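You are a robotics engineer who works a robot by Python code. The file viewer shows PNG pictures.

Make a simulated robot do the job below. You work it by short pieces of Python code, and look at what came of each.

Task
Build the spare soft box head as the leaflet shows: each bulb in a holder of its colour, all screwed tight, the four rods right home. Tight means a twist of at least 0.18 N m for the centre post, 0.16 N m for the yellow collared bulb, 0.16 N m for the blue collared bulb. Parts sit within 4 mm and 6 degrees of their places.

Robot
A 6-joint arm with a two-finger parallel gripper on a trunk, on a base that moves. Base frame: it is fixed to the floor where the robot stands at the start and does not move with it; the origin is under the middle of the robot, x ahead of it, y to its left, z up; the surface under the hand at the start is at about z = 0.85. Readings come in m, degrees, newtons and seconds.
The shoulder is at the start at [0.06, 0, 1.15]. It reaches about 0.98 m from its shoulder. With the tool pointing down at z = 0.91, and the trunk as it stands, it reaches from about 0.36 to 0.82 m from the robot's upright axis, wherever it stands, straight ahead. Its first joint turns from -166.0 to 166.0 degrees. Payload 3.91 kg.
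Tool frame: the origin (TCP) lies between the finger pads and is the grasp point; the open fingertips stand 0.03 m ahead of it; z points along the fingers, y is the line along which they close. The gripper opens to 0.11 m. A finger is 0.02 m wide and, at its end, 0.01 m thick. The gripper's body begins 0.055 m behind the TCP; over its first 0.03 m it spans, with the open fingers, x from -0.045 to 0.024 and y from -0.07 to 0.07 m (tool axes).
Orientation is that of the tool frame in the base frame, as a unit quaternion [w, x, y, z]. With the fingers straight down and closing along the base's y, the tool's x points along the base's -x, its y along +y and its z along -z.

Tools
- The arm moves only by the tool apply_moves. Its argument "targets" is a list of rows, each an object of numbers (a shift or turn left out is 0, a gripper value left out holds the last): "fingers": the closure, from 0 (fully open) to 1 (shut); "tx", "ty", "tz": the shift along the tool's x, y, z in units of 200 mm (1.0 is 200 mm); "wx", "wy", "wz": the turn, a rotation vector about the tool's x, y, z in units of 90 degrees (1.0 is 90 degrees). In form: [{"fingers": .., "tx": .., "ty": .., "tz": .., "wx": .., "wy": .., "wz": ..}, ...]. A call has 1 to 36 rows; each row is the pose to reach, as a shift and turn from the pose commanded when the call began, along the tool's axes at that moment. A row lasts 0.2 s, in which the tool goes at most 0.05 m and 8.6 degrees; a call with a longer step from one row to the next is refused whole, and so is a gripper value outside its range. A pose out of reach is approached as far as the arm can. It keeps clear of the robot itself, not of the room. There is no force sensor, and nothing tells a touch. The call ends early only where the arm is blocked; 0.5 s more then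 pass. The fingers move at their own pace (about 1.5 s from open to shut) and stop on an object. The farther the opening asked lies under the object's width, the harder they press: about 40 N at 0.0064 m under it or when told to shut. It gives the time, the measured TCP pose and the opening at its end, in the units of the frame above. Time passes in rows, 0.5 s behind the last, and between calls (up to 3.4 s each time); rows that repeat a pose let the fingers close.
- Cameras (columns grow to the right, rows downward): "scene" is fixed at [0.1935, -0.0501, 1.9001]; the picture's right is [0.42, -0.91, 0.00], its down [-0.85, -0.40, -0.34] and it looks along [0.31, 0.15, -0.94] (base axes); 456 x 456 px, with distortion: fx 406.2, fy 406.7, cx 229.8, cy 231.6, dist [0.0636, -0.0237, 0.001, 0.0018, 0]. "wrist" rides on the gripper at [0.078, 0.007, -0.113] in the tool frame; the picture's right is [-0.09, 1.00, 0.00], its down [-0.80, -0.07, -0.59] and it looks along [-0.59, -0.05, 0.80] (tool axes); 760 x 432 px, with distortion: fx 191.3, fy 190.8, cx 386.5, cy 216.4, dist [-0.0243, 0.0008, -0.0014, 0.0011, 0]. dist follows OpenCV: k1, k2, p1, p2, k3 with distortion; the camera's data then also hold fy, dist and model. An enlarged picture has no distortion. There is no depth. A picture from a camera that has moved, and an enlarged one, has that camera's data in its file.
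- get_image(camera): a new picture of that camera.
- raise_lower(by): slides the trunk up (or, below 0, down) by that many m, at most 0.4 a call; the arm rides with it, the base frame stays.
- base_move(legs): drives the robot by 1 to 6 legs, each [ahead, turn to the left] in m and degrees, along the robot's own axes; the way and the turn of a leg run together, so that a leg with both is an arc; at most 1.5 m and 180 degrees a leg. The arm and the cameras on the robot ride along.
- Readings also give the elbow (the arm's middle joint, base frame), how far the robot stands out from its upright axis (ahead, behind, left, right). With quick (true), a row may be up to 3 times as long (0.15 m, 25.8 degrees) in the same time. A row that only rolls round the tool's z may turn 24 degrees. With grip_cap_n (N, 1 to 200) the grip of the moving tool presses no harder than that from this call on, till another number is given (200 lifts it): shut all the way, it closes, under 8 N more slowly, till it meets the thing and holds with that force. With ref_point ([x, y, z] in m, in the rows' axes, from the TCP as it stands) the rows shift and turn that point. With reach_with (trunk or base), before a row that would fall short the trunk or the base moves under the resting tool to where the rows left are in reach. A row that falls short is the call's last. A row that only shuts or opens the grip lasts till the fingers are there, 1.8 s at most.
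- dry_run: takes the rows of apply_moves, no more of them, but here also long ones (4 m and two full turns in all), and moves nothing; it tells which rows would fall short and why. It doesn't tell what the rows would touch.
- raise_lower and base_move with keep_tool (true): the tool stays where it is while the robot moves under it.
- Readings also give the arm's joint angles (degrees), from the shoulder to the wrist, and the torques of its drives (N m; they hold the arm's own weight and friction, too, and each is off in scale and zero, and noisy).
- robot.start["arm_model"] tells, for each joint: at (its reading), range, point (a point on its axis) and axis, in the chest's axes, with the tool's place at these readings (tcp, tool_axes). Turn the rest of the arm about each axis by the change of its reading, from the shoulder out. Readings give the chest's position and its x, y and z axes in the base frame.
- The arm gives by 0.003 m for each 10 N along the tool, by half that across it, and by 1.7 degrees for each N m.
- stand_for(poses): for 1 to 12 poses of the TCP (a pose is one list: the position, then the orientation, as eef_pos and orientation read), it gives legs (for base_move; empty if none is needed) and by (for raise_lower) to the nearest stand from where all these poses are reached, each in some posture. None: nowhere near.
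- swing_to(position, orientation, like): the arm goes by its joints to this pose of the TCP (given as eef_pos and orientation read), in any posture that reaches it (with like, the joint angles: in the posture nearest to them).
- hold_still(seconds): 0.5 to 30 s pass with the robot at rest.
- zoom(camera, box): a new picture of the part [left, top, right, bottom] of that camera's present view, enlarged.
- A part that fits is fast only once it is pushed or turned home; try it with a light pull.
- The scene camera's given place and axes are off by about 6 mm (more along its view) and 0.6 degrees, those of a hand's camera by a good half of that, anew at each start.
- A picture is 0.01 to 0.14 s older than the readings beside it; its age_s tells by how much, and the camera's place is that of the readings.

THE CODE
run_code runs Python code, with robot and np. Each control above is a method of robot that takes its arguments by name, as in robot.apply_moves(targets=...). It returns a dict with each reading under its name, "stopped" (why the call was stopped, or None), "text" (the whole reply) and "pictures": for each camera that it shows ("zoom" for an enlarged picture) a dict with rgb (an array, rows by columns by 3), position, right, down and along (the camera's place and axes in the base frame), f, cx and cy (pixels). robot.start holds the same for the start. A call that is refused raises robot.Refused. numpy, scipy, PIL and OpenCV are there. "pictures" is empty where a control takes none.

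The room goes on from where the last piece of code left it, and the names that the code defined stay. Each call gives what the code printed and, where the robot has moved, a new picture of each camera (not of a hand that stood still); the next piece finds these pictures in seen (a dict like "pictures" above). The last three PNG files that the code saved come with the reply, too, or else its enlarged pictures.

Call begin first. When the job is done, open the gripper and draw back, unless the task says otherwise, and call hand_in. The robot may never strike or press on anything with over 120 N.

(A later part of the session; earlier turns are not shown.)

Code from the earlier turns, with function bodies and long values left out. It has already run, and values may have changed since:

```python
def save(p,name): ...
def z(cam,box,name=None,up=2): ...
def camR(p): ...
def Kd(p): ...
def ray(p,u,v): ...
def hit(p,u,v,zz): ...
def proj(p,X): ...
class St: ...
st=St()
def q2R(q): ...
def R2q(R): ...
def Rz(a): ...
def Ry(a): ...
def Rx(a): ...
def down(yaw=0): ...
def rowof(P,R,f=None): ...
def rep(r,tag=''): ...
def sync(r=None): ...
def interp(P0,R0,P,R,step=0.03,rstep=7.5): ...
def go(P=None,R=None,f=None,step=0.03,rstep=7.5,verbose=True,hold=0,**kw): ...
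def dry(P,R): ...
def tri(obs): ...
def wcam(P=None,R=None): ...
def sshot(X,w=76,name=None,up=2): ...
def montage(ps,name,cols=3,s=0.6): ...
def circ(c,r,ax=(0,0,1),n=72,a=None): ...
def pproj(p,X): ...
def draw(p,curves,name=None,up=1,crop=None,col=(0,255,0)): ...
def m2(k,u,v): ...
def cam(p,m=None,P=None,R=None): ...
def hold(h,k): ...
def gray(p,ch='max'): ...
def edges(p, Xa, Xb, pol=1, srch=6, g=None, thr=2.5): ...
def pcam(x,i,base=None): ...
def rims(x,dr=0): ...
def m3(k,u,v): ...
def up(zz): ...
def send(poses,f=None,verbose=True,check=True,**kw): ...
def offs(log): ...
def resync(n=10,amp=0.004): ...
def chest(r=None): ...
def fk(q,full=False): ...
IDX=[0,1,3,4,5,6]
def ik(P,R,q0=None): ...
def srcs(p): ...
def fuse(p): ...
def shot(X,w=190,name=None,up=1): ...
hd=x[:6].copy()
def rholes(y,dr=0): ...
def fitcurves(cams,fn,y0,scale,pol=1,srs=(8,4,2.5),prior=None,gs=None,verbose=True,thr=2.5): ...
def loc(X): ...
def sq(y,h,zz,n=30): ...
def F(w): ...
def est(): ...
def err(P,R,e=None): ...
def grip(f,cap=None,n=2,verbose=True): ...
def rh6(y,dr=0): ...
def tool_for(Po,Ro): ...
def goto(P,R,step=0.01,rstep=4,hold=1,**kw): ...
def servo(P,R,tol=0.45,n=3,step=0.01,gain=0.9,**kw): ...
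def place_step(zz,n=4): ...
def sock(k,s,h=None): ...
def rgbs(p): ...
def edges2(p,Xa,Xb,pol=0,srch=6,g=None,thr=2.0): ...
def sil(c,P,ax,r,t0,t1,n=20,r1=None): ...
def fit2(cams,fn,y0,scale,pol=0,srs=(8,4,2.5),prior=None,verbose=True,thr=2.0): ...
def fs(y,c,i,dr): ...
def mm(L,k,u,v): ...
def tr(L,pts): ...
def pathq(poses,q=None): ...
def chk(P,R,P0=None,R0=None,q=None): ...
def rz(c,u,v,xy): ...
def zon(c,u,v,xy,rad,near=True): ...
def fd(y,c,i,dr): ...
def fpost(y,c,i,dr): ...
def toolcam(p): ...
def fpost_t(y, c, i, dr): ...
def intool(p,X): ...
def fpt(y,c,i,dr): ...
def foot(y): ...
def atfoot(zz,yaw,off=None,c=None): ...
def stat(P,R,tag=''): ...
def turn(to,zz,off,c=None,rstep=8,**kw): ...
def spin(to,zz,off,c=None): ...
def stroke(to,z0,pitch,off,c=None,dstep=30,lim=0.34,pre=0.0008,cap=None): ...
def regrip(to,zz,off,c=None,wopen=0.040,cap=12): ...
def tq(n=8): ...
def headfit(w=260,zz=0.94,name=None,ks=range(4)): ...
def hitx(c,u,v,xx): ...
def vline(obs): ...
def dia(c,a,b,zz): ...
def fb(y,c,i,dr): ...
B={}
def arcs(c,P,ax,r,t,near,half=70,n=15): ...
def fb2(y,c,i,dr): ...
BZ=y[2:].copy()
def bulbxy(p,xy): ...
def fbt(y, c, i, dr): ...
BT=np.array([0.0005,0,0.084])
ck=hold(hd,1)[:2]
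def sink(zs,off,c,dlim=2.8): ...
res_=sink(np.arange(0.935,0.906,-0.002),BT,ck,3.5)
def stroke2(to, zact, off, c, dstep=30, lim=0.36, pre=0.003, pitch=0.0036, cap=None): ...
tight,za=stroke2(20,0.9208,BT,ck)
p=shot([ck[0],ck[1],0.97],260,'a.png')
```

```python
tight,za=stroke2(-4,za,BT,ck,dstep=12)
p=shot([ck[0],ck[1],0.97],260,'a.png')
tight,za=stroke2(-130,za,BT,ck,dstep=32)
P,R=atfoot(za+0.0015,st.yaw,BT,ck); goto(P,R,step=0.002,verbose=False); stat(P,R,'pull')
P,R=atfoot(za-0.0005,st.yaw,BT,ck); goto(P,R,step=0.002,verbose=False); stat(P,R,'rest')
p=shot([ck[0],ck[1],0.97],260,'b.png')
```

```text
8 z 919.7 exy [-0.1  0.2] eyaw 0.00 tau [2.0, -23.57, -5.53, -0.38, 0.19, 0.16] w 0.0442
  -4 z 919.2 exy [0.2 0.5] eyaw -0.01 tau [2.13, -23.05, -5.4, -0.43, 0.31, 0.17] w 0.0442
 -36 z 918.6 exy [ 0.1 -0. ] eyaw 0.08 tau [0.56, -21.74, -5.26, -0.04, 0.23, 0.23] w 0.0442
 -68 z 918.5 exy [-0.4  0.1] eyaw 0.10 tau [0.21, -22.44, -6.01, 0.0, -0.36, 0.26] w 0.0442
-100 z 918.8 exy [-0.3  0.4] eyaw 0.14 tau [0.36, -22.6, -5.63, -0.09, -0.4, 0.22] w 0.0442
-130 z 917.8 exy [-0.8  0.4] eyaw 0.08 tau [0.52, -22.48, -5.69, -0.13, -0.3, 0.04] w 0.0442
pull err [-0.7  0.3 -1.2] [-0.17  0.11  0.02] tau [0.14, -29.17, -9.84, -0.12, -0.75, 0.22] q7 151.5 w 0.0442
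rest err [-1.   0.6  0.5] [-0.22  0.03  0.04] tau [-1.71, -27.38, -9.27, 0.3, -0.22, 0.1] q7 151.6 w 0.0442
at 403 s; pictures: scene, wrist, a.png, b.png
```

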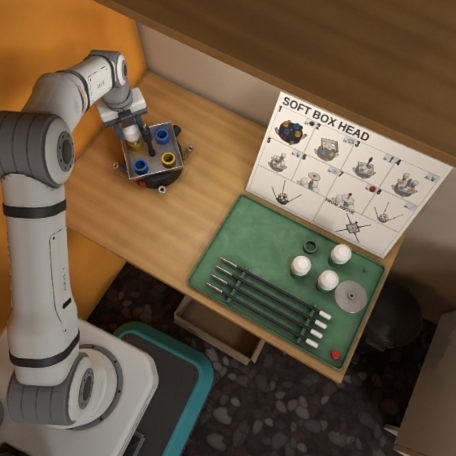

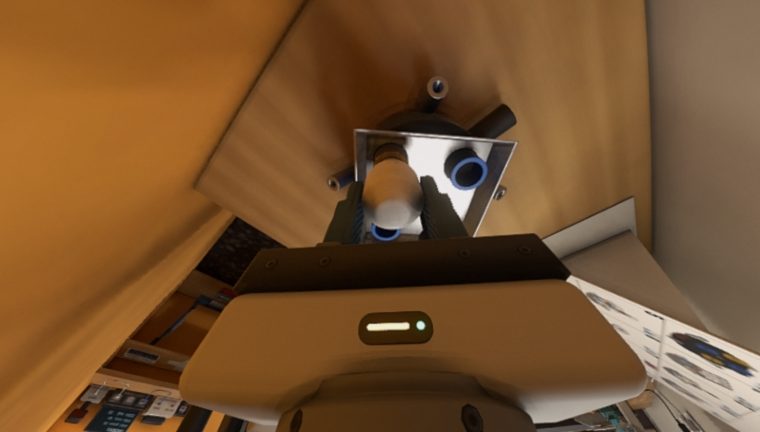

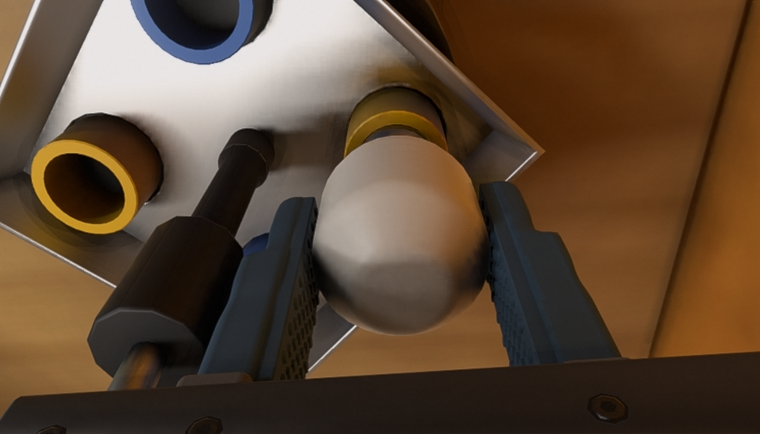

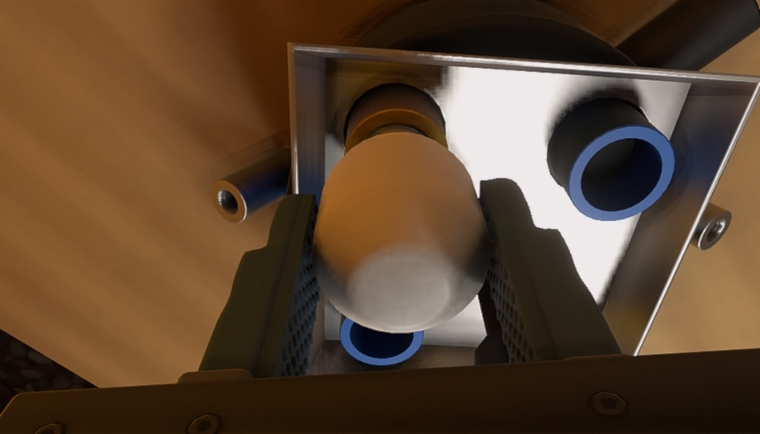

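```python
B2=np.array([0,0,0.086])
def regripb(to,zz,c,cap=10):
    grip(F(0.054),n=3,verbose=False)
    P,R=atfoot(zz+0.062,st.yaw,B2,c); goto(P,R,step=0.016,hold=0,verbose=False)
    spin(to,zz+0.062,B2,c)
    P,R=atfoot(zz+0.004,to,B2,c); goto(P,R,step=0.012,hold=0,verbose=False)
    P,R=atfoot(zz,to,B2,c); servo(P,R,n=1)
    grip(F(0.049),cap=cap,n=1,verbose=False)
    grip(1.0,cap=cap,n=3,verbose=False); st.bP*=0.5; st.bR[:]=0
    e,w=err(P,R); return zz+e[2]/1000
zb=za
for k in range(2):
    za=regripb(130,zb,ck); z0=za
    tight,za=stroke2(-134,za,B2,ck,dstep=24,pre=0.0018,lim=0.33); zb+=za-z0; print('bulb bottom',zb)
    if tight: break
p=shot([ck[0],ck[1],0.97],260,'a.png'); sshot([ck[0],ck[1],0.95],60,'b.png',1);
```

```text
err [-0.8  -1.43  0.25] [0.02 0.25 0.04]
  err [0.67 0.6  0.03] [ 0.21 -0.17 -0.01]
 106 z 918.5 exy [-0.1  0. ] eyaw 0.05 tau [0.22, -23.19, -7.05, 0.08, -0.26, 0.19] w 0.044
  82 z 918.2 exy [-0.2  0.2] eyaw -0.05 tau [0.2, -21.93, -6.48, 0.07, -0.23, 0.22] w 0.044
  58 z 917.6 exy [0.  0.1] eyaw -0.23 tau [-0.09, -23.55, -7.78, 0.04, -0.75, 0.19] w 0.044
  34 z 917.5 exy [-0.3  0.6] eyaw 0.12 tau [0.38, -22.94, -7.28, 0.03, -0.15, 0.15] w 0.044
  10 z 917.1 exy [-0.9  0.6] eyaw -0.06 tau [0.09, -23.27, -6.55, 0.03, -0.04, 0.2] w 0.044
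 -14 z 916.5 exy [-0.9  1. ] eyaw 0.08 tau [0.03, -22.04, -4.48, 0.05, 0.2, 0.2] w 0.044
 -38 z 916.5 exy [-1.2  1.2] eyaw -0.00 tau [0.1, -23.35, -6.5, 0.01, -0.29, 0.19] w 0.044
 -62 z 915.9 exy [-1.   1.3] eyaw -0.09 tau [0.5, -22.6, -5.83, 0.11, 0.41, 0.22] w 0.044
 -86 z 916.1 exy [-0.5  1.1] eyaw 0.05 tau [-0.22, -21.87, -6.4, 0.05, -0.16, 0.18] w 0.044
-110 z 915.7 exy [-0.4  0.7] eyaw -0.19 tau [0.24, -21.54, -5.07, 0.07, 0.27, 0.2] w 0.044
-134 z 915.4 exy [-0.2  0.3] eyaw 0.28 tau [0.41, -23.33, -5.16, 0.08, 0.21, 0.16] w 0.044
bulb bottom 0.9146599039968144
  err [1.29 0.6  0.26] [-0.12  0.11  0.14]
  err [-1.27 -0.86 -0.08] [-0.14  0.1   0.12]
 106 z 914.3 exy [-0.8 -0.2] eyaw 0.01 tau [-1.42, -22.88, -6.98, 0.4, -0.06, 0.23] w 0.0439
  82 z 914.8 exy [-1.1 -0.2] eyaw 0.02 tau [-1.33, -22.71, -6.03, 0.57, 0.43, 0.22] w 0.0439
  58 z 914.3 exy [-1.4 -0.1] eyaw -0.08 tau [0.35, -23.08, -5.38, 0.0, 0.3, 0.19] w 0.0439
  34 z 914.3 exy [-1.1 -0. ] eyaw -0.02 tau [0.19, -22.42, -5.66, 0.06, -0.23, 0.19] w 0.0439
  10 z 913.9 exy [-1.   0.2] eyaw 0.03 tau [0.04, -23.36, -6.44, 0.01, -0.1, 0.23] w 0.0439
 -14 z 913.9 exy [-0.9  0.2] eyaw 0.34 tau [1.78, -22.71, -5.62, -0.23, 0.5, 0.22] w 0.0439
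 -38 z 913.5 exy [-1.3  0.8] eyaw 0.36 tau [1.76, -24.61, -6.88, -0.58, -0.15, 0.13] w 0.0439
 -62 z 913.0 exy [-1.   0.7] eyaw -0.01 tau [2.22, -22.67, -5.57, -0.49, 0.47, 0.17] w 0.0439
 -86 z 912.2 exy [-0.3  0.9] eyaw 0.05 tau [0.78, -22.79, -5.44, 0.05, 0.27, 0.17] w 0.0439
-110 z 912.2 exy [-0.5  1. ] eyaw -0.09 tau [2.03, -22.4, -4.76, -0.27, 0.18, 0.19] w 0.0439
-134 z 912.1 exy [-0.1  0.9] eyaw 0.02 tau [0.42, -22.01, -4.44, 0.03, 0.24, 0.17] w 0.0439
bulb bottom 0.9115157512653776
at 448 s; pictures: scene, wrist, a.png, b.png
```

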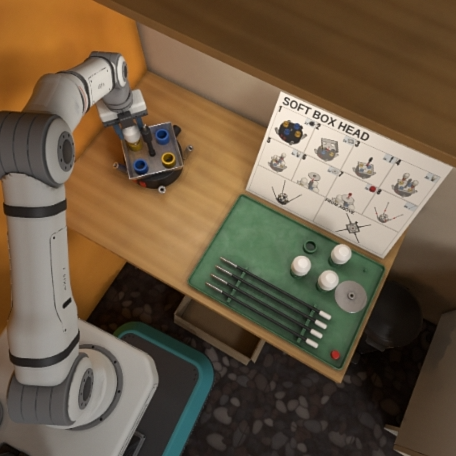

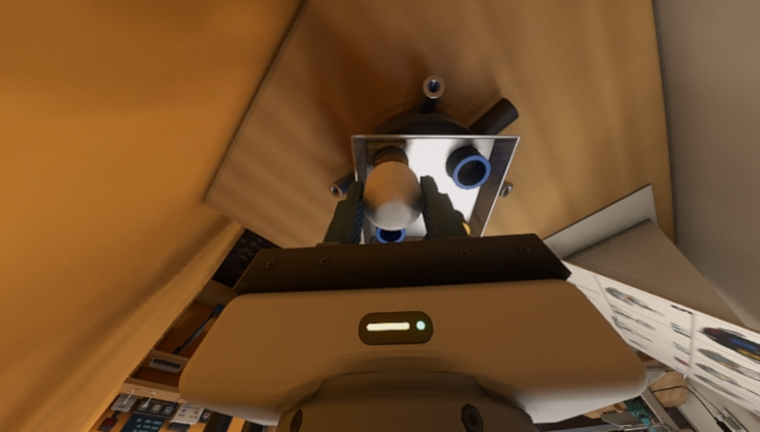

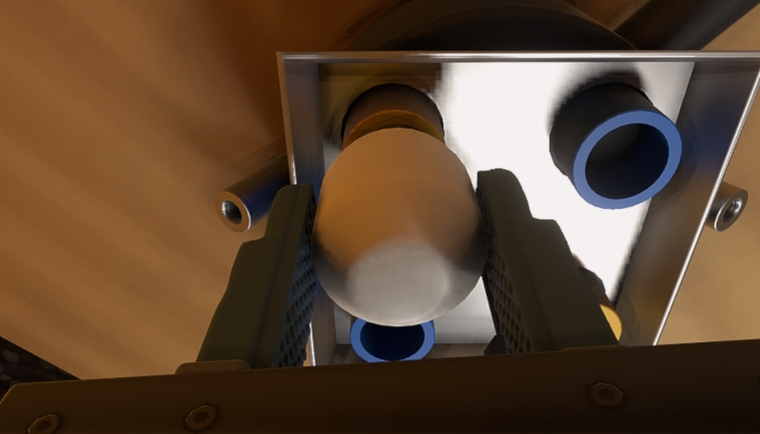

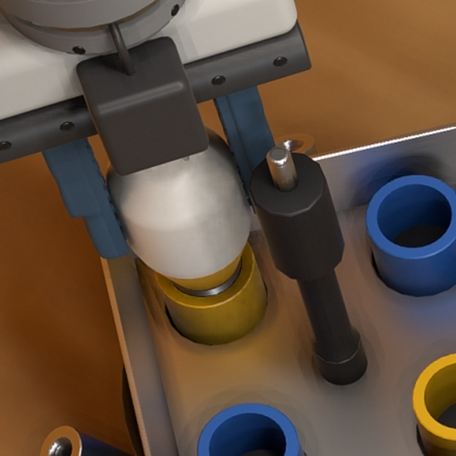

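```python
ck=ck+[-0.0006,0.0004]
za=regripb(130,zb,ck); z0=za
tight,za=stroke2(-134,za,B2,ck,dstep=16,pre=0.0015,lim=0.33,pitch=0.004); zb+=za-z0; print('bulb bottom',zb)
p=shot([ck[0],ck[1],0.97],260,'a.png'); sshot([ck[0],ck[1],0.95],60,'b.png',1);
```

```text
err [-2.    0.49  0.3 ] [-0.05  0.07  0.06]
  err [-0.22 -0.28 -1.  ] [-0.09  0.05  0.05]
 114 z 911.4 exy [-0.  -0.1] eyaw 0.11 tau [0.46, -21.29, -3.79, -0.09, 0.91, 0.19] w 0.0443
  98 z 910.9 exy [-0.1  0.1] eyaw 0.23 tau [-0.91, -22.7, -5.23, 0.35, 0.48, 0.24] w 0.0443
  82 z 910.5 exy [0. 0.] eyaw 0.14 tau [-1.27, -21.81, -4.6, 0.36, 0.5, 0.21] w 0.0443
  66 z 910.2 exy [-0.1  0.1] eyaw 0.09 tau [-1.47, -22.87, -6.34, 0.42, 0.07, 0.2] w 0.0443
  50 z 909.9 exy [0.  0.1] eyaw 0.11 tau [0.04, -23.04, -6.19, -0.01, -0.05, 0.22] w 0.0443
  34 z 910.8 exy [-0.   0.6] eyaw 0.07 tau [0.07, -22.16, -5.47, 0.04, -0.12, 0.21] w 0.0443
  18 z 910.7 exy [-0.1  0.4] eyaw 0.19 tau [0.2, -22.74, -5.3, 0.02, 0.57, 0.23] w 0.0443
   2 z 909.9 exy [0.1 0.2] eyaw 0.38 tau [0.17, -22.3, -4.3, 0.07, 0.31, 0.24] w 0.0443
 -14 z 909.5 exy [-0.5  0.1] eyaw 0.19 tau [1.35, -23.51, -6.17, -0.47, -0.13, 0.24] w 0.0443
 -30 z 909.1 exy [0. 0.] eyaw 0.36 tau [1.61, -22.86, -6.42, -0.44, 0.02, 0.21] w 0.0443
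 -46 z 909.8 exy [-0.4  0.6] eyaw 0.13 tau [0.24, -22.98, -6.14, -0.07, -0.16, 0.25] w 0.0443
 -62 z 908.9 exy [0.2 1. ] eyaw 0.20 tau [0.35, -23.43, -6.05, 0.06, -0.15, 0.23] w 0.0443
 -78 z 909.1 exy [-0.1  0.5] eyaw 0.39 tau [0.38, -21.47, -6.01, 0.04, 0.02, 0.2] w 0.0443
 -94 z 909.2 exy [0.4 0.1] eyaw 0.13 tau [0.63, -21.56, -4.81, -0.01, 0.33, 0.2] w 0.0443
-110 z 908.9 exy [-0.3 -0.3] eyaw 0.10 tau [0.31, -22.88, -5.46, -0.02, 0.44, 0.19] w 0.0443
-126 z 908.0 exy [ 0.  -0.5] eyaw 0.28 tau [0.23, -21.85, -4.59, 0.03, 0.33, 0.26] w 0.0443
-134 z 908.4 exy [ 0.3 -0.5] eyaw 0.40 tau [0.46, -21.52, -4.45, 0.03, 0.38, 0.22] w 0.0443
bulb bottom 0.9090791694697768
at 472 s; pictures: scene, wrist, a.png, b.png
```

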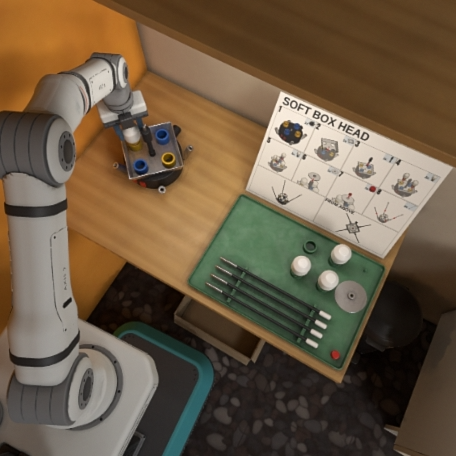

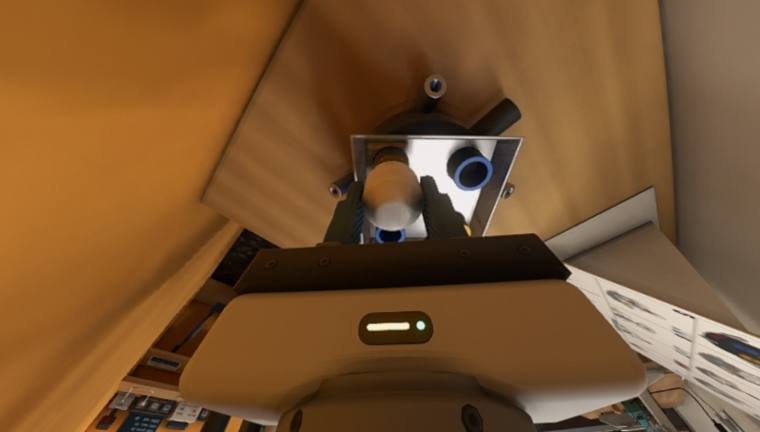

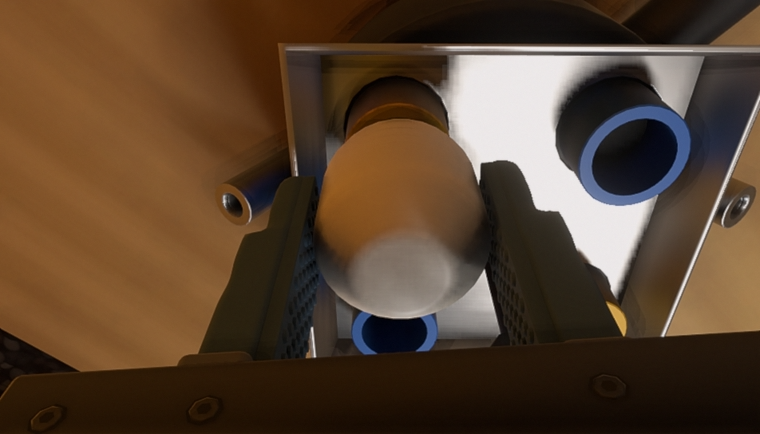

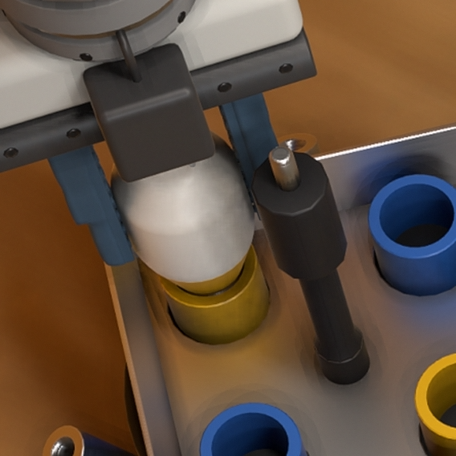

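```python
za=regripb(130,zb+0.001,ck); z0=za
tight,za=stroke2(-134,za,B2,ck,dstep=12,pre=0.001,lim=0.34,pitch=0.003); zb+=za-z0; print('bulb bottom',zb)
p=shot([ck[0],ck[1],0.97],260,'a.png'); sshot([ck[0],ck[1],0.95],60,'b.png',1);
```

```text
err [-0.95 -0.02 -0.91] [-0.07 -0.04  0.08]
  err [-0.83  0.34 -0.74] [-0.09 -0.06  0.07]
 118 z 910.3 exy [0.6 0.1] eyaw 0.25 tau [-1.31, -24.05, -6.4, 0.34, -0.34, 0.25] w 0.0439
 106 z 909.8 exy [-0.1  0.6] eyaw 0.35 tau [0.67, -24.22, -7.32, 0.17, -0.12, 0.36] w 0.0437
bulb bottom 0.90902224238601
at 485 s; pictures: scene, wrist, a.png, b.png
```

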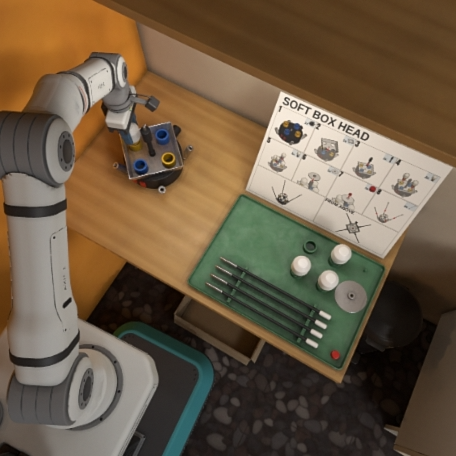

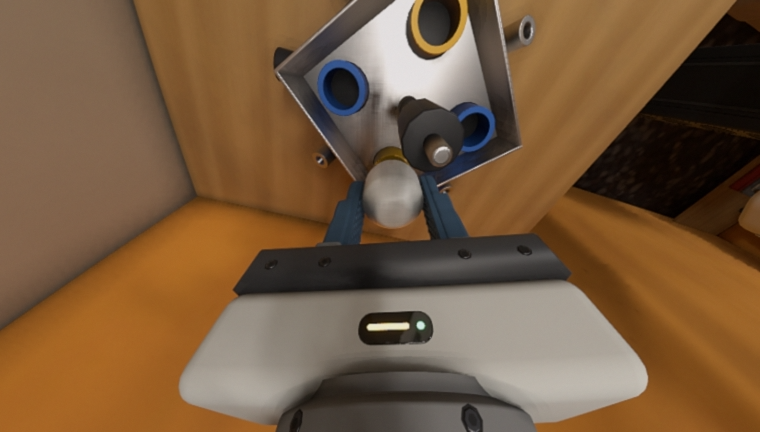

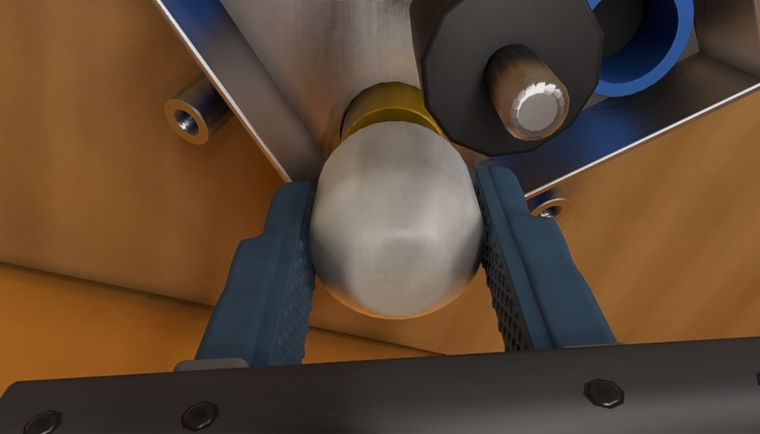

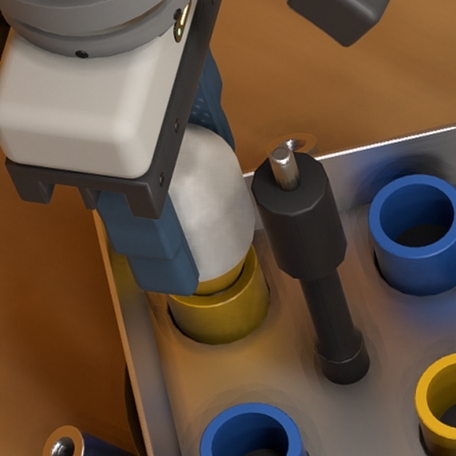

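```python
def tighten(zz,off,c,goal=0.42,d=4,nmax=14,cap=None):
    T=[]
    for k in range(nmax):
        P,R=turn(st.yaw-d,zz,off,c,**({} if cap is None else dict(grip_cap_n=cap))); e,w=err(P,R); t=st.last['joint torques']; T.append(t[6])
        print(st.yaw,np.round(e,1),'eyaw %.2f'%w[2],[t[i] for i in IDX],st.last['grip_width'])
        if len(T)>=2 and np.mean(T[-2:])>=goal: return True
    return False
tighten(za-0.0008,B2,ck,nmax=8)
```

```text
102 [0.  0.7 0.8] eyaw 0.41 [0.03, -24.31, -7.72, 0.15, -0.15, 0.26] 0.0443
98 [-0.2  0.2  0.4] eyaw 0.48 [0.31, -24.39, -7.61, 0.21, -0.12, 0.38] 0.0443
94 [0.2 1.2 0.7] eyaw 0.92 [0.92, -24.02, -6.27, 0.08, 0.39, 0.45] 0.0439
90 [-0.1  0.9 -0.1] eyaw 0.64 [0.48, -24.88, -5.47, 0.1, 0.44, 0.43] 0.044
at 487 s; pictures: scene, wrist, 1047_zoom.png, 1050_zoom.png, 1053_zoom.png
```

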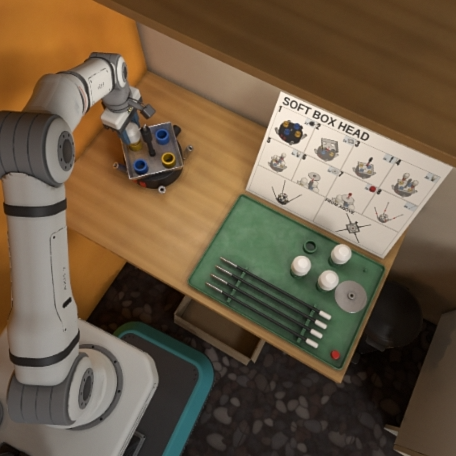

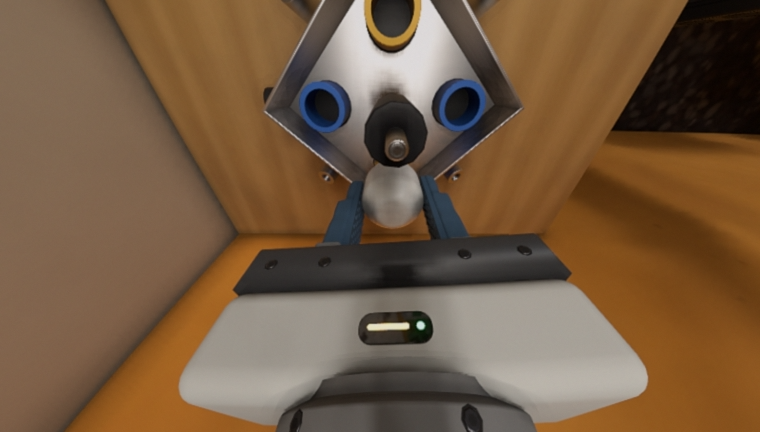

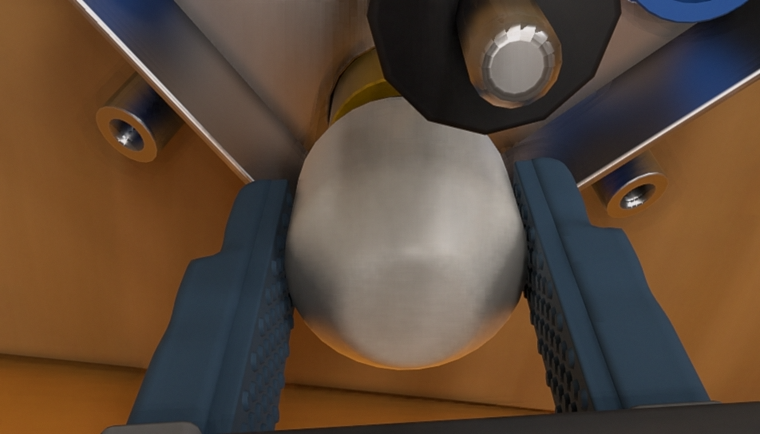

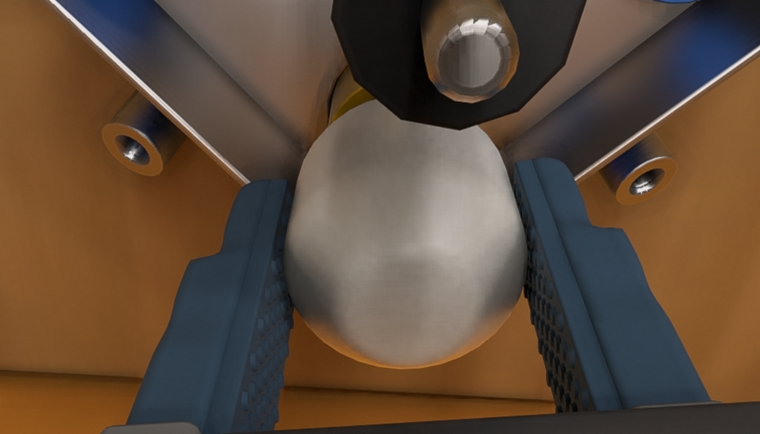

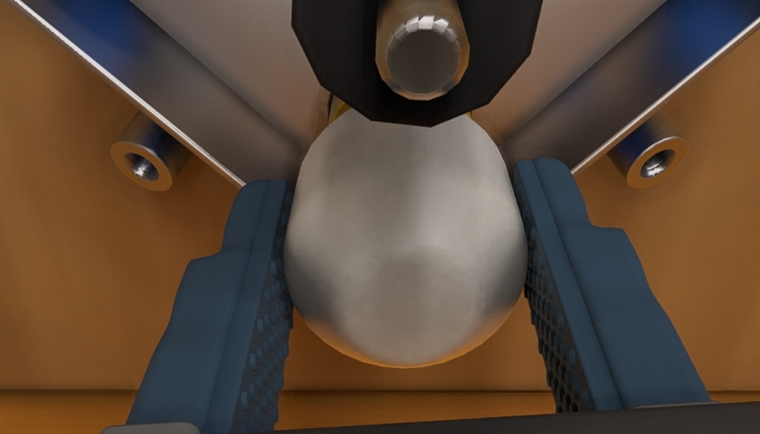

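```python
tighten(za-0.0008,B2,ck,d=3,nmax=1)
def leave(c,zz):
    grip(F(0.054),n=3,verbose=False)
    P,R=atfoot(zz+0.095,st.yaw,B2,c); goto(P,R,step=0.016,hold=2,verbose=False); st.bP[:]=0; st.bR[:]=0
leave(ck,0.909)
def headupd(ks,views=((0,0,0),(0,0,-80))):
    hv=[]
    for dx,dy,yaw in views:
        go([hd[0]+dx,hd[1]+dy,1.095],down(yaw),rstep=8,hold=2,verbose=False); hv.append(shot([hd[0],hd[1],0.93],220))
    y=fit2(hv,lambda y,c,i,dr:[rims(np.r_[y[:2],hd[2],y[2],hd[4:]],dr)[k] for k in ks],[hd[0],hd[1],hd[3]],[.001,.001,1],pol=1,srs=(6,3),prior=[.01,.01,1])
    print('shift',(y[:2]-hd[:2])*1000,y[2]-hd[3]); hd[:2]=y[:2]; hd[3]=y[2]
    montage([draw(c,rims(hd)) for c in hv],'c.png',2,1)
headupd((0,2,3),((0,0,90),(0,-0.02,10)))
def pickbulb(key,yaw=-50):
    xy=B[key][:2]
    go([0.58,0.15,1.10],down(0),verbose=False,f=F(0.06))
    go([xy[0],xy[1],1.05],down(yaw),verbose=False)
    servo([xy[0],xy[1],0.99],down(yaw),n=1,step=0.01)
    p=shot([xy[0],xy[1],0.91],160); x2=bulbxy(p,xy); draw(p,fb2(np.r_[x2,BZ],p,0,0),'a.png'); print('bulb',x2,(x2-xy)*1000)
    assert np.linalg.norm(x2-xy)<0.003
    B[key][:2]=x2
    servo([x2[0],x2[1],0.938],down(yaw),n=2,step=0.008)
    pb=shot(st.P+st.R[:,2]*0.03,190,'b.png'); return pb
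pb=pickbulb('yfr',-50)
```

```text
87 [-0.4  1.1 -0.1] eyaw 0.82 [0.45, -24.31, -5.54, 0.08, 0.42, 0.43] 0.0441
fit [ 0.6488  0.3883 -3.6873] rms 0.33 n 278
shift [-0.1481  0.2939] 0.280327790596441
  err [ 0.27 -0.6   1.4 ] [ 0.02 -0.05 -0.14]
  err [0.29 0.42 0.21] [ 0.05 -0.05  0.45]
fit [ 0.5984 -0.1874] rms 0.18 n 72
bulb [ 0.5984 -0.1874] [-0.5951  0.11  ]
  err [1.18 0.83 0.22] [ 0.03 -0.07  0.43]
  err [ 0.3   0.32 -0.67] [ 0.01 -0.07 -0.09]
  err [-0.76 -0.19  0.04] [-0.01 -0.07 -0.11]
at 504 s; pictures: scene, wrist, c.png, a.png, b.png
```

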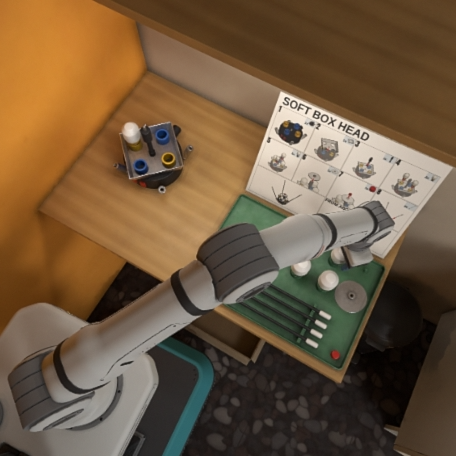

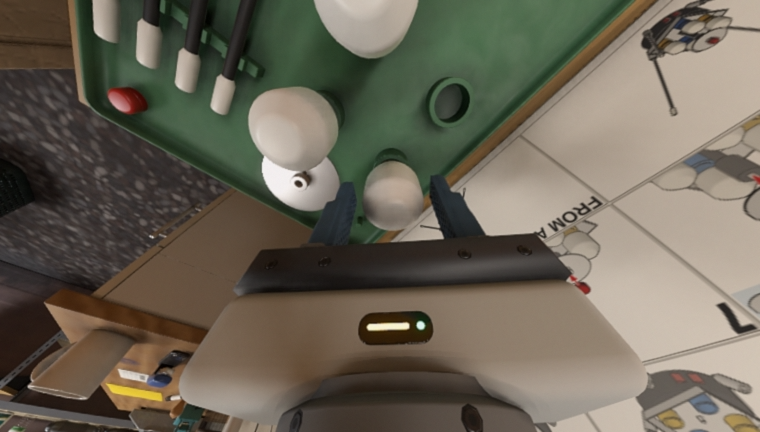

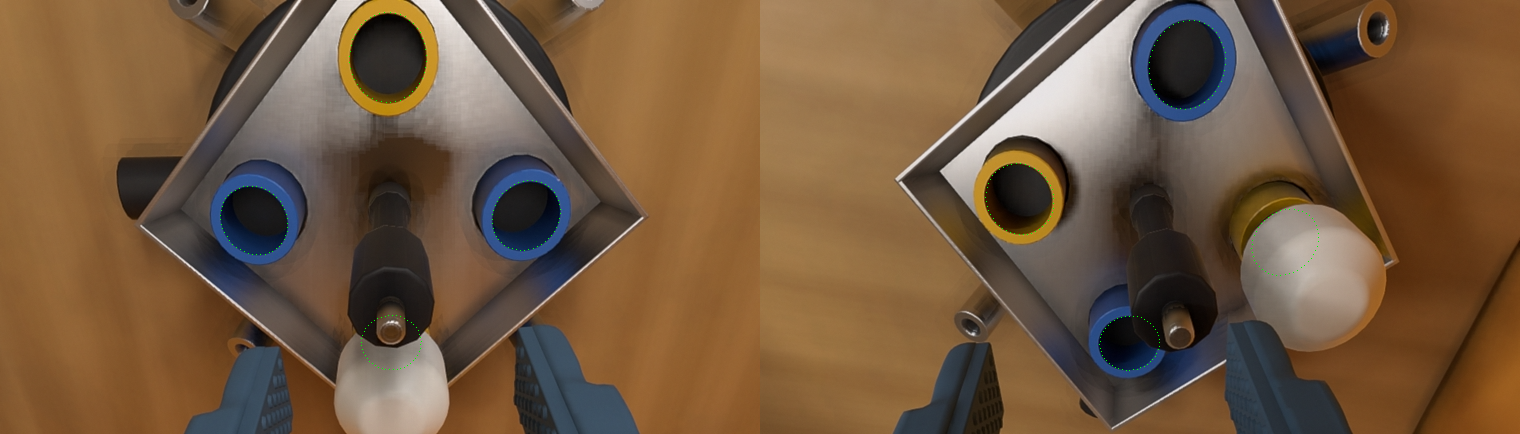

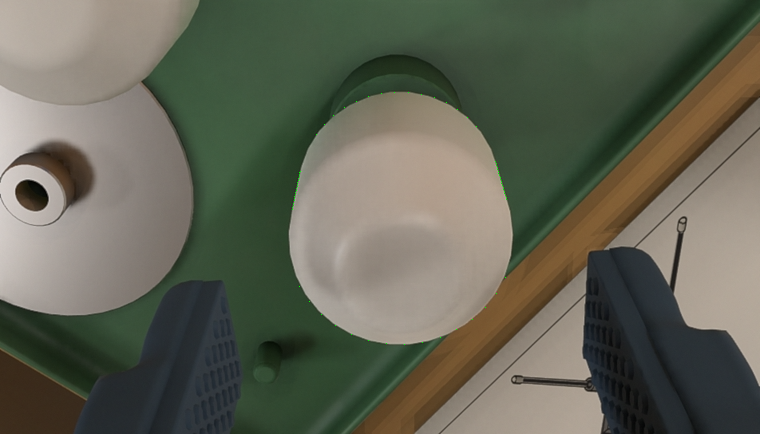

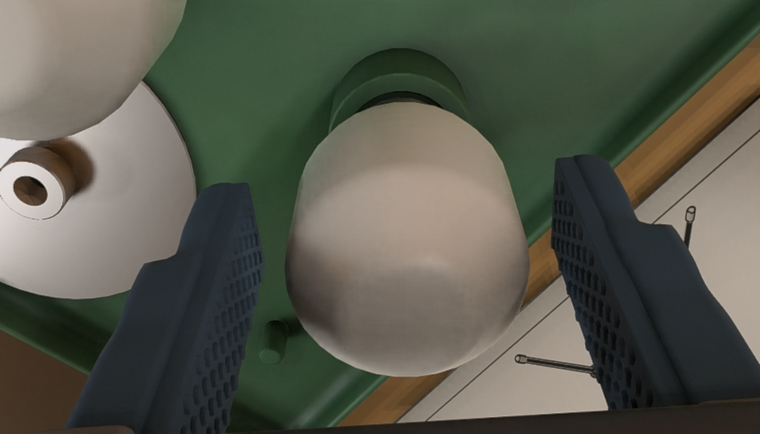

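```python
def liftbulb(key):
    grip(F(0.049),cap=10,n=2,verbose=False)
    grip(1.0,cap=10,n=4)
    p1=shot(st.P+st.R[:,2]*0.03,190)
    off=intool(p1,[*B[key][:2],0.853])
    go(st.P+[0,0,0.03],step=0.005,hold=1,verbose=False)
    go(st.P+[0,0,0.09],step=0.015,hold=1,verbose=False)
    p2=shot(st.P+st.R[:,2]*0.03,190)
    y0=np.r_[off[0],0,off[2]-0.088,0,0]
    y=fit2([toolcam(p2)],fbt,y0,[.001]*3+[.5,.5],pol=0,srs=(7,4),prior=[.001,.001,.001,.3,.3]); print('off',off)
    draw(toolcam(p2),fbt(y,toolcam(p2),0,0),'c.png')
    return np.array([0.5*(off[0]+y[0]-0.0004),0,off[2]])
BT=liftbulb('yfr'); print(BT)
ck=hold(hd,3)[:2]
go([0.57,0.1,1.09],down(50),verbose=False,step=0.025)
st.bP[:]=0; st.bR[:]=0
go([ck[0]-0.01,ck[1]-0.05,1.08],down(120),verbose=False,step=0.025)
go([ck[0],ck[1],1.06],down(130),step=0.012,hold=2,verbose=False)
st.yaw=130
servo(*atfoot(0.938,130,BT,ck),n=2,step=0.006)
p=shot([ck[0],ck[1],0.94],127); draw(p,rims(hd),'a.png'); sshot([ck[0],ck[1],0.95],60,'b.png',1);
```

```text
t=507.2 P [ 0.5966 -0.1881  0.9384] dP mm [-0.2 -0.2  1.3] dR [ 0.1  -0.07  0.13] w 0.0442 
   q [36.4, 55.9, 0.0, 72.4, 0.0, 51.8, 13.1] tau [0.15, -26.93, 0.34, -7.22, 0.04, -0.09, 0.13] 
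fit [-0.0007 -0.0002 -0.004   0.0031 -0.0062] rms 0.47 n 35
off [-0.001   0.0011  0.085 ]
[-0.001  0.     0.085]
  err [-1.23 -0.07  0.05] [ 0.27 -0.24 -0.01]
  err [-0.03  0.29  0.69] [-0.4   0.01  0.09]
  err [ 0.08  0.65 -0.48] [0.02 0.3  0.01]
at 521 s; pictures: scene, wrist, c.png, a.png, b.png
```

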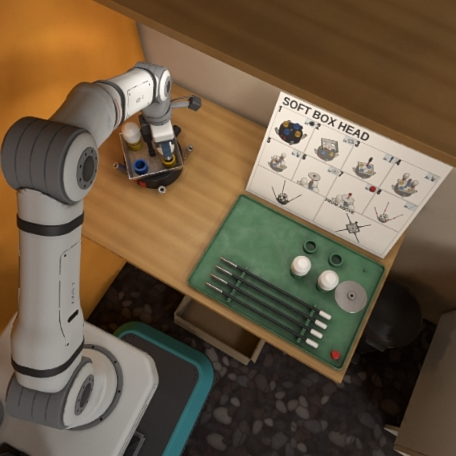

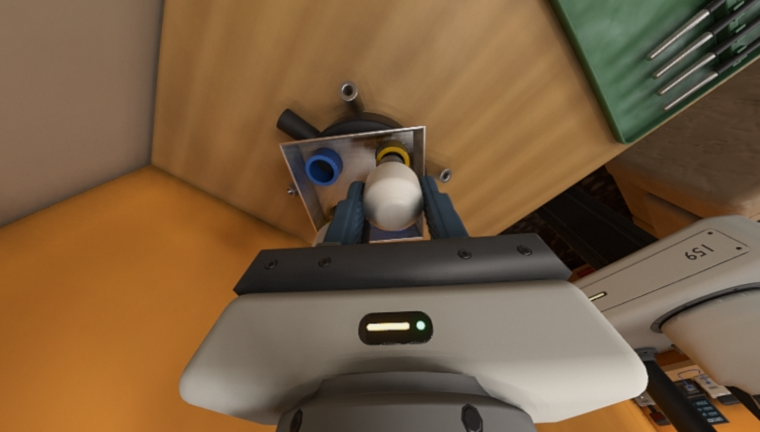

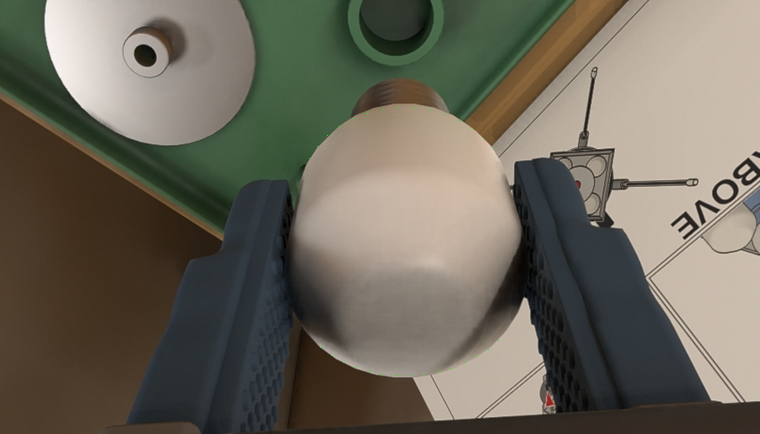

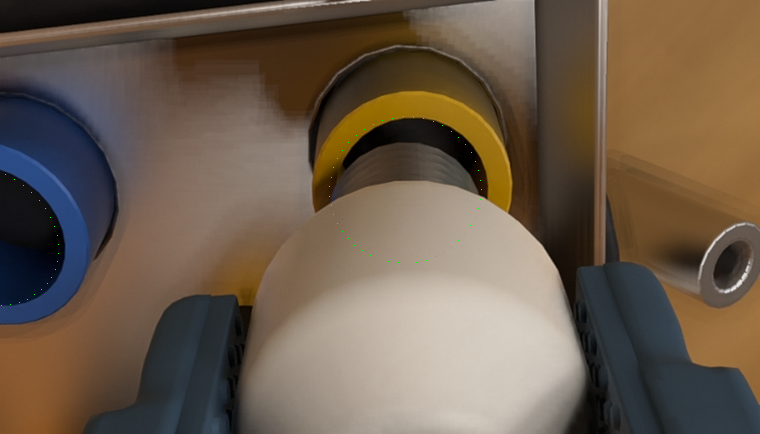

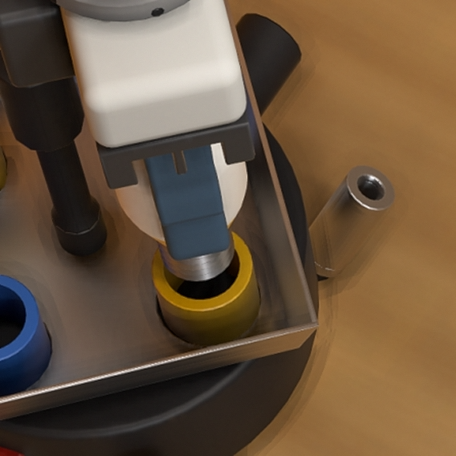

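```python
BT=BT+[-0.0005,-0.0006,0]; st.bP*=0.7; st.bR*=0.3
P,R=atfoot(0.935,130,BT,ck); goto(P,R,step=0.002,verbose=False); stat(P,R)
p=shot([ck[0],ck[1],0.94],127); draw(p,rims(hd),'a.png')
res_=sink(np.arange(0.933,0.914,-0.002),BT,ck,3.5); print(res_)
p=shot([ck[0],ck[1],0.96],190,'b.png')
```

```text
err [ 0.4  0.8 -0.9] [0.04 0.23 0.06] tau [0.25, -23.67, -7.16, 0.0, -0.1, 0.13] q7 -118.5 w 0.0442
0.9330 err [ 0.6  1.2 -0.5] [0.   0.25 0.07] tau [0.22, -23.49, -7.27, -0.02, -0.15, 0.14] q7 -118.5 w 0.0442
0.9310 err [ 0.3  0.7 -0.5] [-0.02  0.25  0.04] tau [-0.09, -23.23, -7.49, 0.02, -0.01, 0.22] q7 -118.5 w 0.0442
0.9290 err [-0.1  0.5 -0.6] [0.01 0.31 0.04] tau [0.21, -23.56, -7.03, 0.03, -0.18, 0.13] q7 -118.5 w 0.0442
0.9270 err [-0.2  0.3 -1. ] [-0.01  0.25 -0.  ] tau [0.52, -23.49, -6.95, 0.01, -0.21, 0.13] q7 -118.5 w 0.0442
0.9250 err [-1.   0.4  0.4] [0.05 0.2  0.07] tau [0.16, -23.28, -6.64, -0.03, -0.08, 0.09] q7 -118.6 w 0.0442
0.9230 err [-0.1  0.1 -0.1] [0.05 0.28 0.05] tau [0.07, -23.23, -7.4, -0.12, -0.11, 0.15] q7 -118.6 w 0.0442
0.9210 err [0.  0.5 0.4] [0.06 0.31 0.08] tau [1.97, -23.5, -7.81, -0.32, -0.25, 0.07] q7 -118.7 w 0.0443
0.9190 err [0.2 0.1 2.1] [0.06 0.34 0.05] tau [1.69, -20.39, -6.2, -0.4, -0.69, 0.1] q7 -118.7 w 0.0443
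(np.float64(0.919), np.float64(0.921147585204871))
at 526 s; pictures: scene, wrist, a.png, b.png
```

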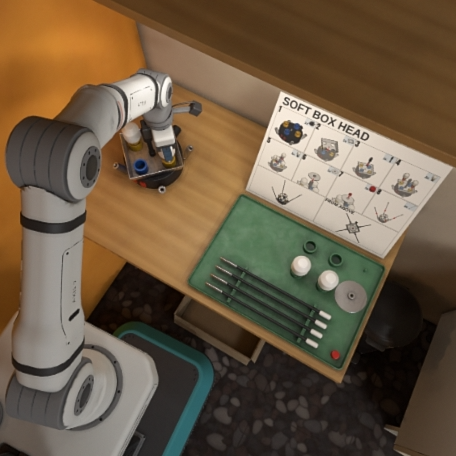

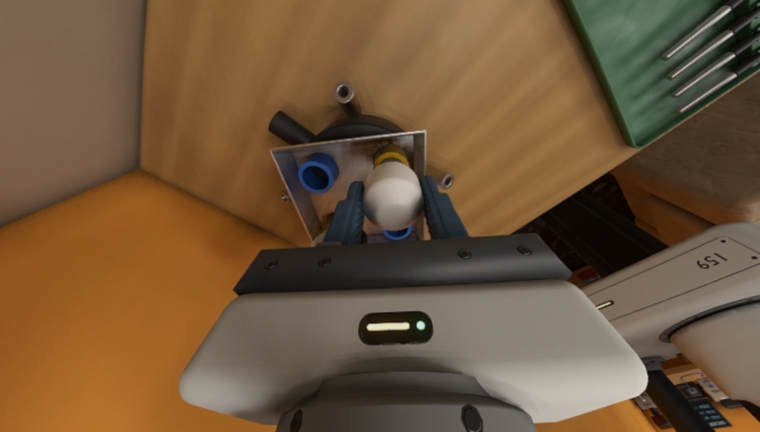

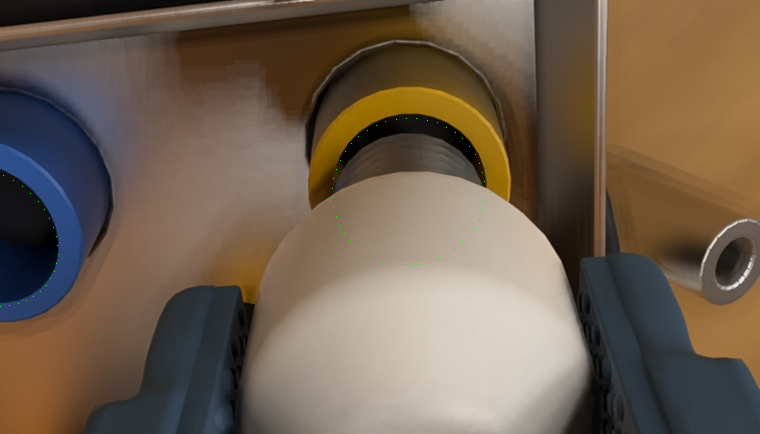

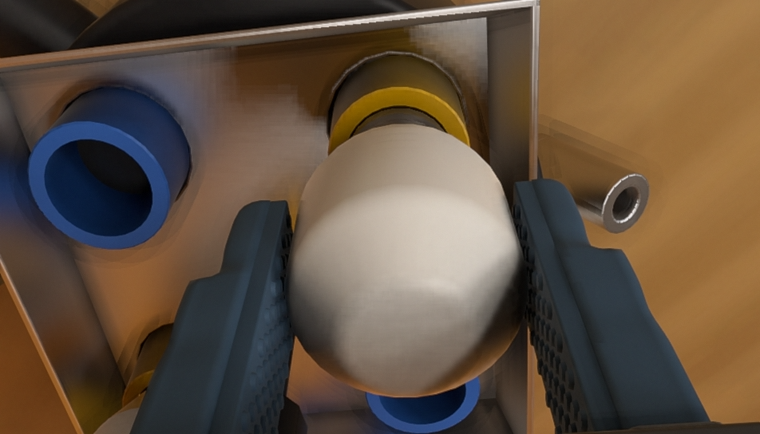

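```python
BT[1]=-0.0002; BT[0]=-0.001
tight,za=stroke2(-134,0.9211,BT,ck,dstep=33,pre=0.0022,pitch=0.004)
P,R=atfoot(za+0.0015,st.yaw,BT,ck); goto(P,R,step=0.002,verbose=False); stat(P,R,'pull')
P,R=atfoot(za-0.0005,st.yaw,BT,ck); goto(P,R,step=0.002,verbose=False); stat(P,R,'rest')
zb=za
assert zb<0.9195 and not tight
for k in range(2):
    za=regripb(130,zb,ck); z0=za
    tight,za=stroke2(-134,za,B2,ck,dstep=33,pre=0.0015,lim=0.33,pitch=0.004); zb-=0.0029; print('bulb bottom',zb,za)
    if tight: break
p=shot([ck[0],ck[1],0.97],260,'a.png'); sshot([ck[0],ck[1],0.95],60,'b.png',1);
```

```text
97 z 920.4 exy [0.1 0. ] eyaw 0.35 tau [-0.66, -20.81, -4.42, 0.31, 0.12, 0.19] w 0.0443
  64 z 919.6 exy [ 0. -0.] eyaw 0.32 tau [-0.67, -21.07, -5.67, 0.41, -0.33, 0.1] w 0.0443
  31 z 919.7 exy [-0.2 -0.3] eyaw 0.19 tau [-1.4, -19.86, -6.19, 0.39, -0.68, 0.04] w 0.0443
  -2 z 918.9 exy [-0.2 -0.3] eyaw 0.40 tau [-1.63, -20.52, -6.97, 0.25, -0.58, 0.16] w 0.0443
 -35 z 918.1 exy [ 0.4 -0.6] eyaw 0.40 tau [-1.38, -19.31, -6.45, 0.49, -0.63, 0.2] w 0.0443
 -68 z 918.5 exy [ 0.2 -0.2] eyaw 0.32 tau [-1.39, -20.26, -7.05, 0.55, -0.66, 0.18] w 0.0443
-101 z 918.0 exy [-0.5 -0.3] eyaw 0.17 tau [-1.41, -19.38, -6.43, 0.45, -0.68, 0.08] w 0.0443
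-134 z 917.8 exy [-0.2 -0.4] eyaw 0.23 tau [0.65, -19.5, -5.71, -0.01, -0.44, 0.08] w 0.0443
pull err [-0.3 -0.4 -1.4] [-0.17  0.18  0.1 ] tau [0.0, -25.02, -8.55, 0.06, -0.84, 0.18] q7 145.8 w 0.0443
rest err [ 0.  -0.8  0.4] [-0.12  0.2   0.1 ] tau [1.08, -22.39, -7.61, -0.37, -0.94, 0.2] q7 145.7 w 0.0443
  err [-0.35 -0.32 -1.44] [0.03 0.05 0.17]
  err [ 0.19 -0.27  0.25] [ 0.09 -0.02  0.14]
  97 z 918.3 exy [-0.3 -0.4] eyaw 0.32 tau [-1.35, -21.36, -5.64, 0.25, -0.35, 0.16] w 0.0439
  64 z 917.9 exy [-0.1 -0.4] eyaw 0.21 tau [0.07, -20.83, -6.42, 0.07, -0.29, 0.09] w 0.0439
  31 z 917.0 exy [ 0.1 -0.1] eyaw 0.28 tau [-1.52, -22.59, -6.14, 0.26, -0.15, 0.18] w 0.0437
  -2 z 917.3 exy [ 0.3 -0.1] eyaw 0.32 tau [-1.7, -20.91, -5.45, 0.5, -0.19, 0.12] w 0.0437
 -35 z 917.0 exy [ 0.  -0.8] eyaw 0.28 tau [-1.58, -21.6, -5.75, 0.47, 0.02, 0.14] w 0.0436
 -68 z 915.9 exy [-0.1 -0.7] eyaw 0.20 tau [0.28, -22.66, -7.09, 0.22, -0.16, 0.1] w 0.0436
-101 z 915.9 exy [-0.1 -0.3] eyaw 0.33 tau [-0.26, -21.95, -6.27, 0.08, -0.25, 0.23] w 0.0436
-134 z 915.2 exy [-0.4 -0.2] eyaw 0.38 tau [-0.12, -21.65, -6.31, 0.06, -0.27, 0.06] w 0.0436
bulb bottom 0.914856916754665 0.9153387116934795
  err [ 0.7  -0.57 -0.46] [-0.08 -0.03  0.05]
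  err [ 0.58  0.32 -0.12] [-0.08 -0.03  0.08]
  97 z 914.3 exy [-0.1 -0.4] eyaw 0.03 tau [-0.79, -22.19, -6.57, 0.54, -0.11, 0.23] w 0.0439
  64 z 914.1 exy [ 0.  -0.4] eyaw -0.08 tau [-1.27, -22.02, -6.33, 0.53, -0.05, 0.23] w 0.0439
  31 z 913.5 exy [-0.3 -0.3] eyaw 0.29 tau [-0.84, -21.52, -5.05, 0.42, 0.45, 0.19] w 0.0439
  -2 z 912.8 exy [-0. -0.] eyaw 0.33 tau [-1.4, -22.15, -5.78, 0.57, -0.04, 0.18] w 0.0439
 -35 z 912.8 exy [-0.6 -0.1] eyaw 0.08 tau [-1.5, -20.52, -5.42, 0.38, -0.02, 0.23] w 0.0439
 -68 z 912.5 exy [-0.2 -0.4] eyaw 0.17 tau [-1.24, -21.65, -5.99, 0.34, -0.04, 0.16] w 0.0439
-101 z 911.7 exy [-0.1 -0.4] eyaw 0.29 tau [-1.71, -22.21, -7.04, 0.38, -0.44, 0.11] w 0.0439
-134 z 911.1 exy [-0.7 -0.4] eyaw 0.07 tau [-1.24, -20.45, -5.84, 0.51, -0.13, 0.21] w 0.0439
bulb bottom 0.911956916754665 0.9112486979484204
at 582 s; pictures: scene, wrist, a.png, b.png
```

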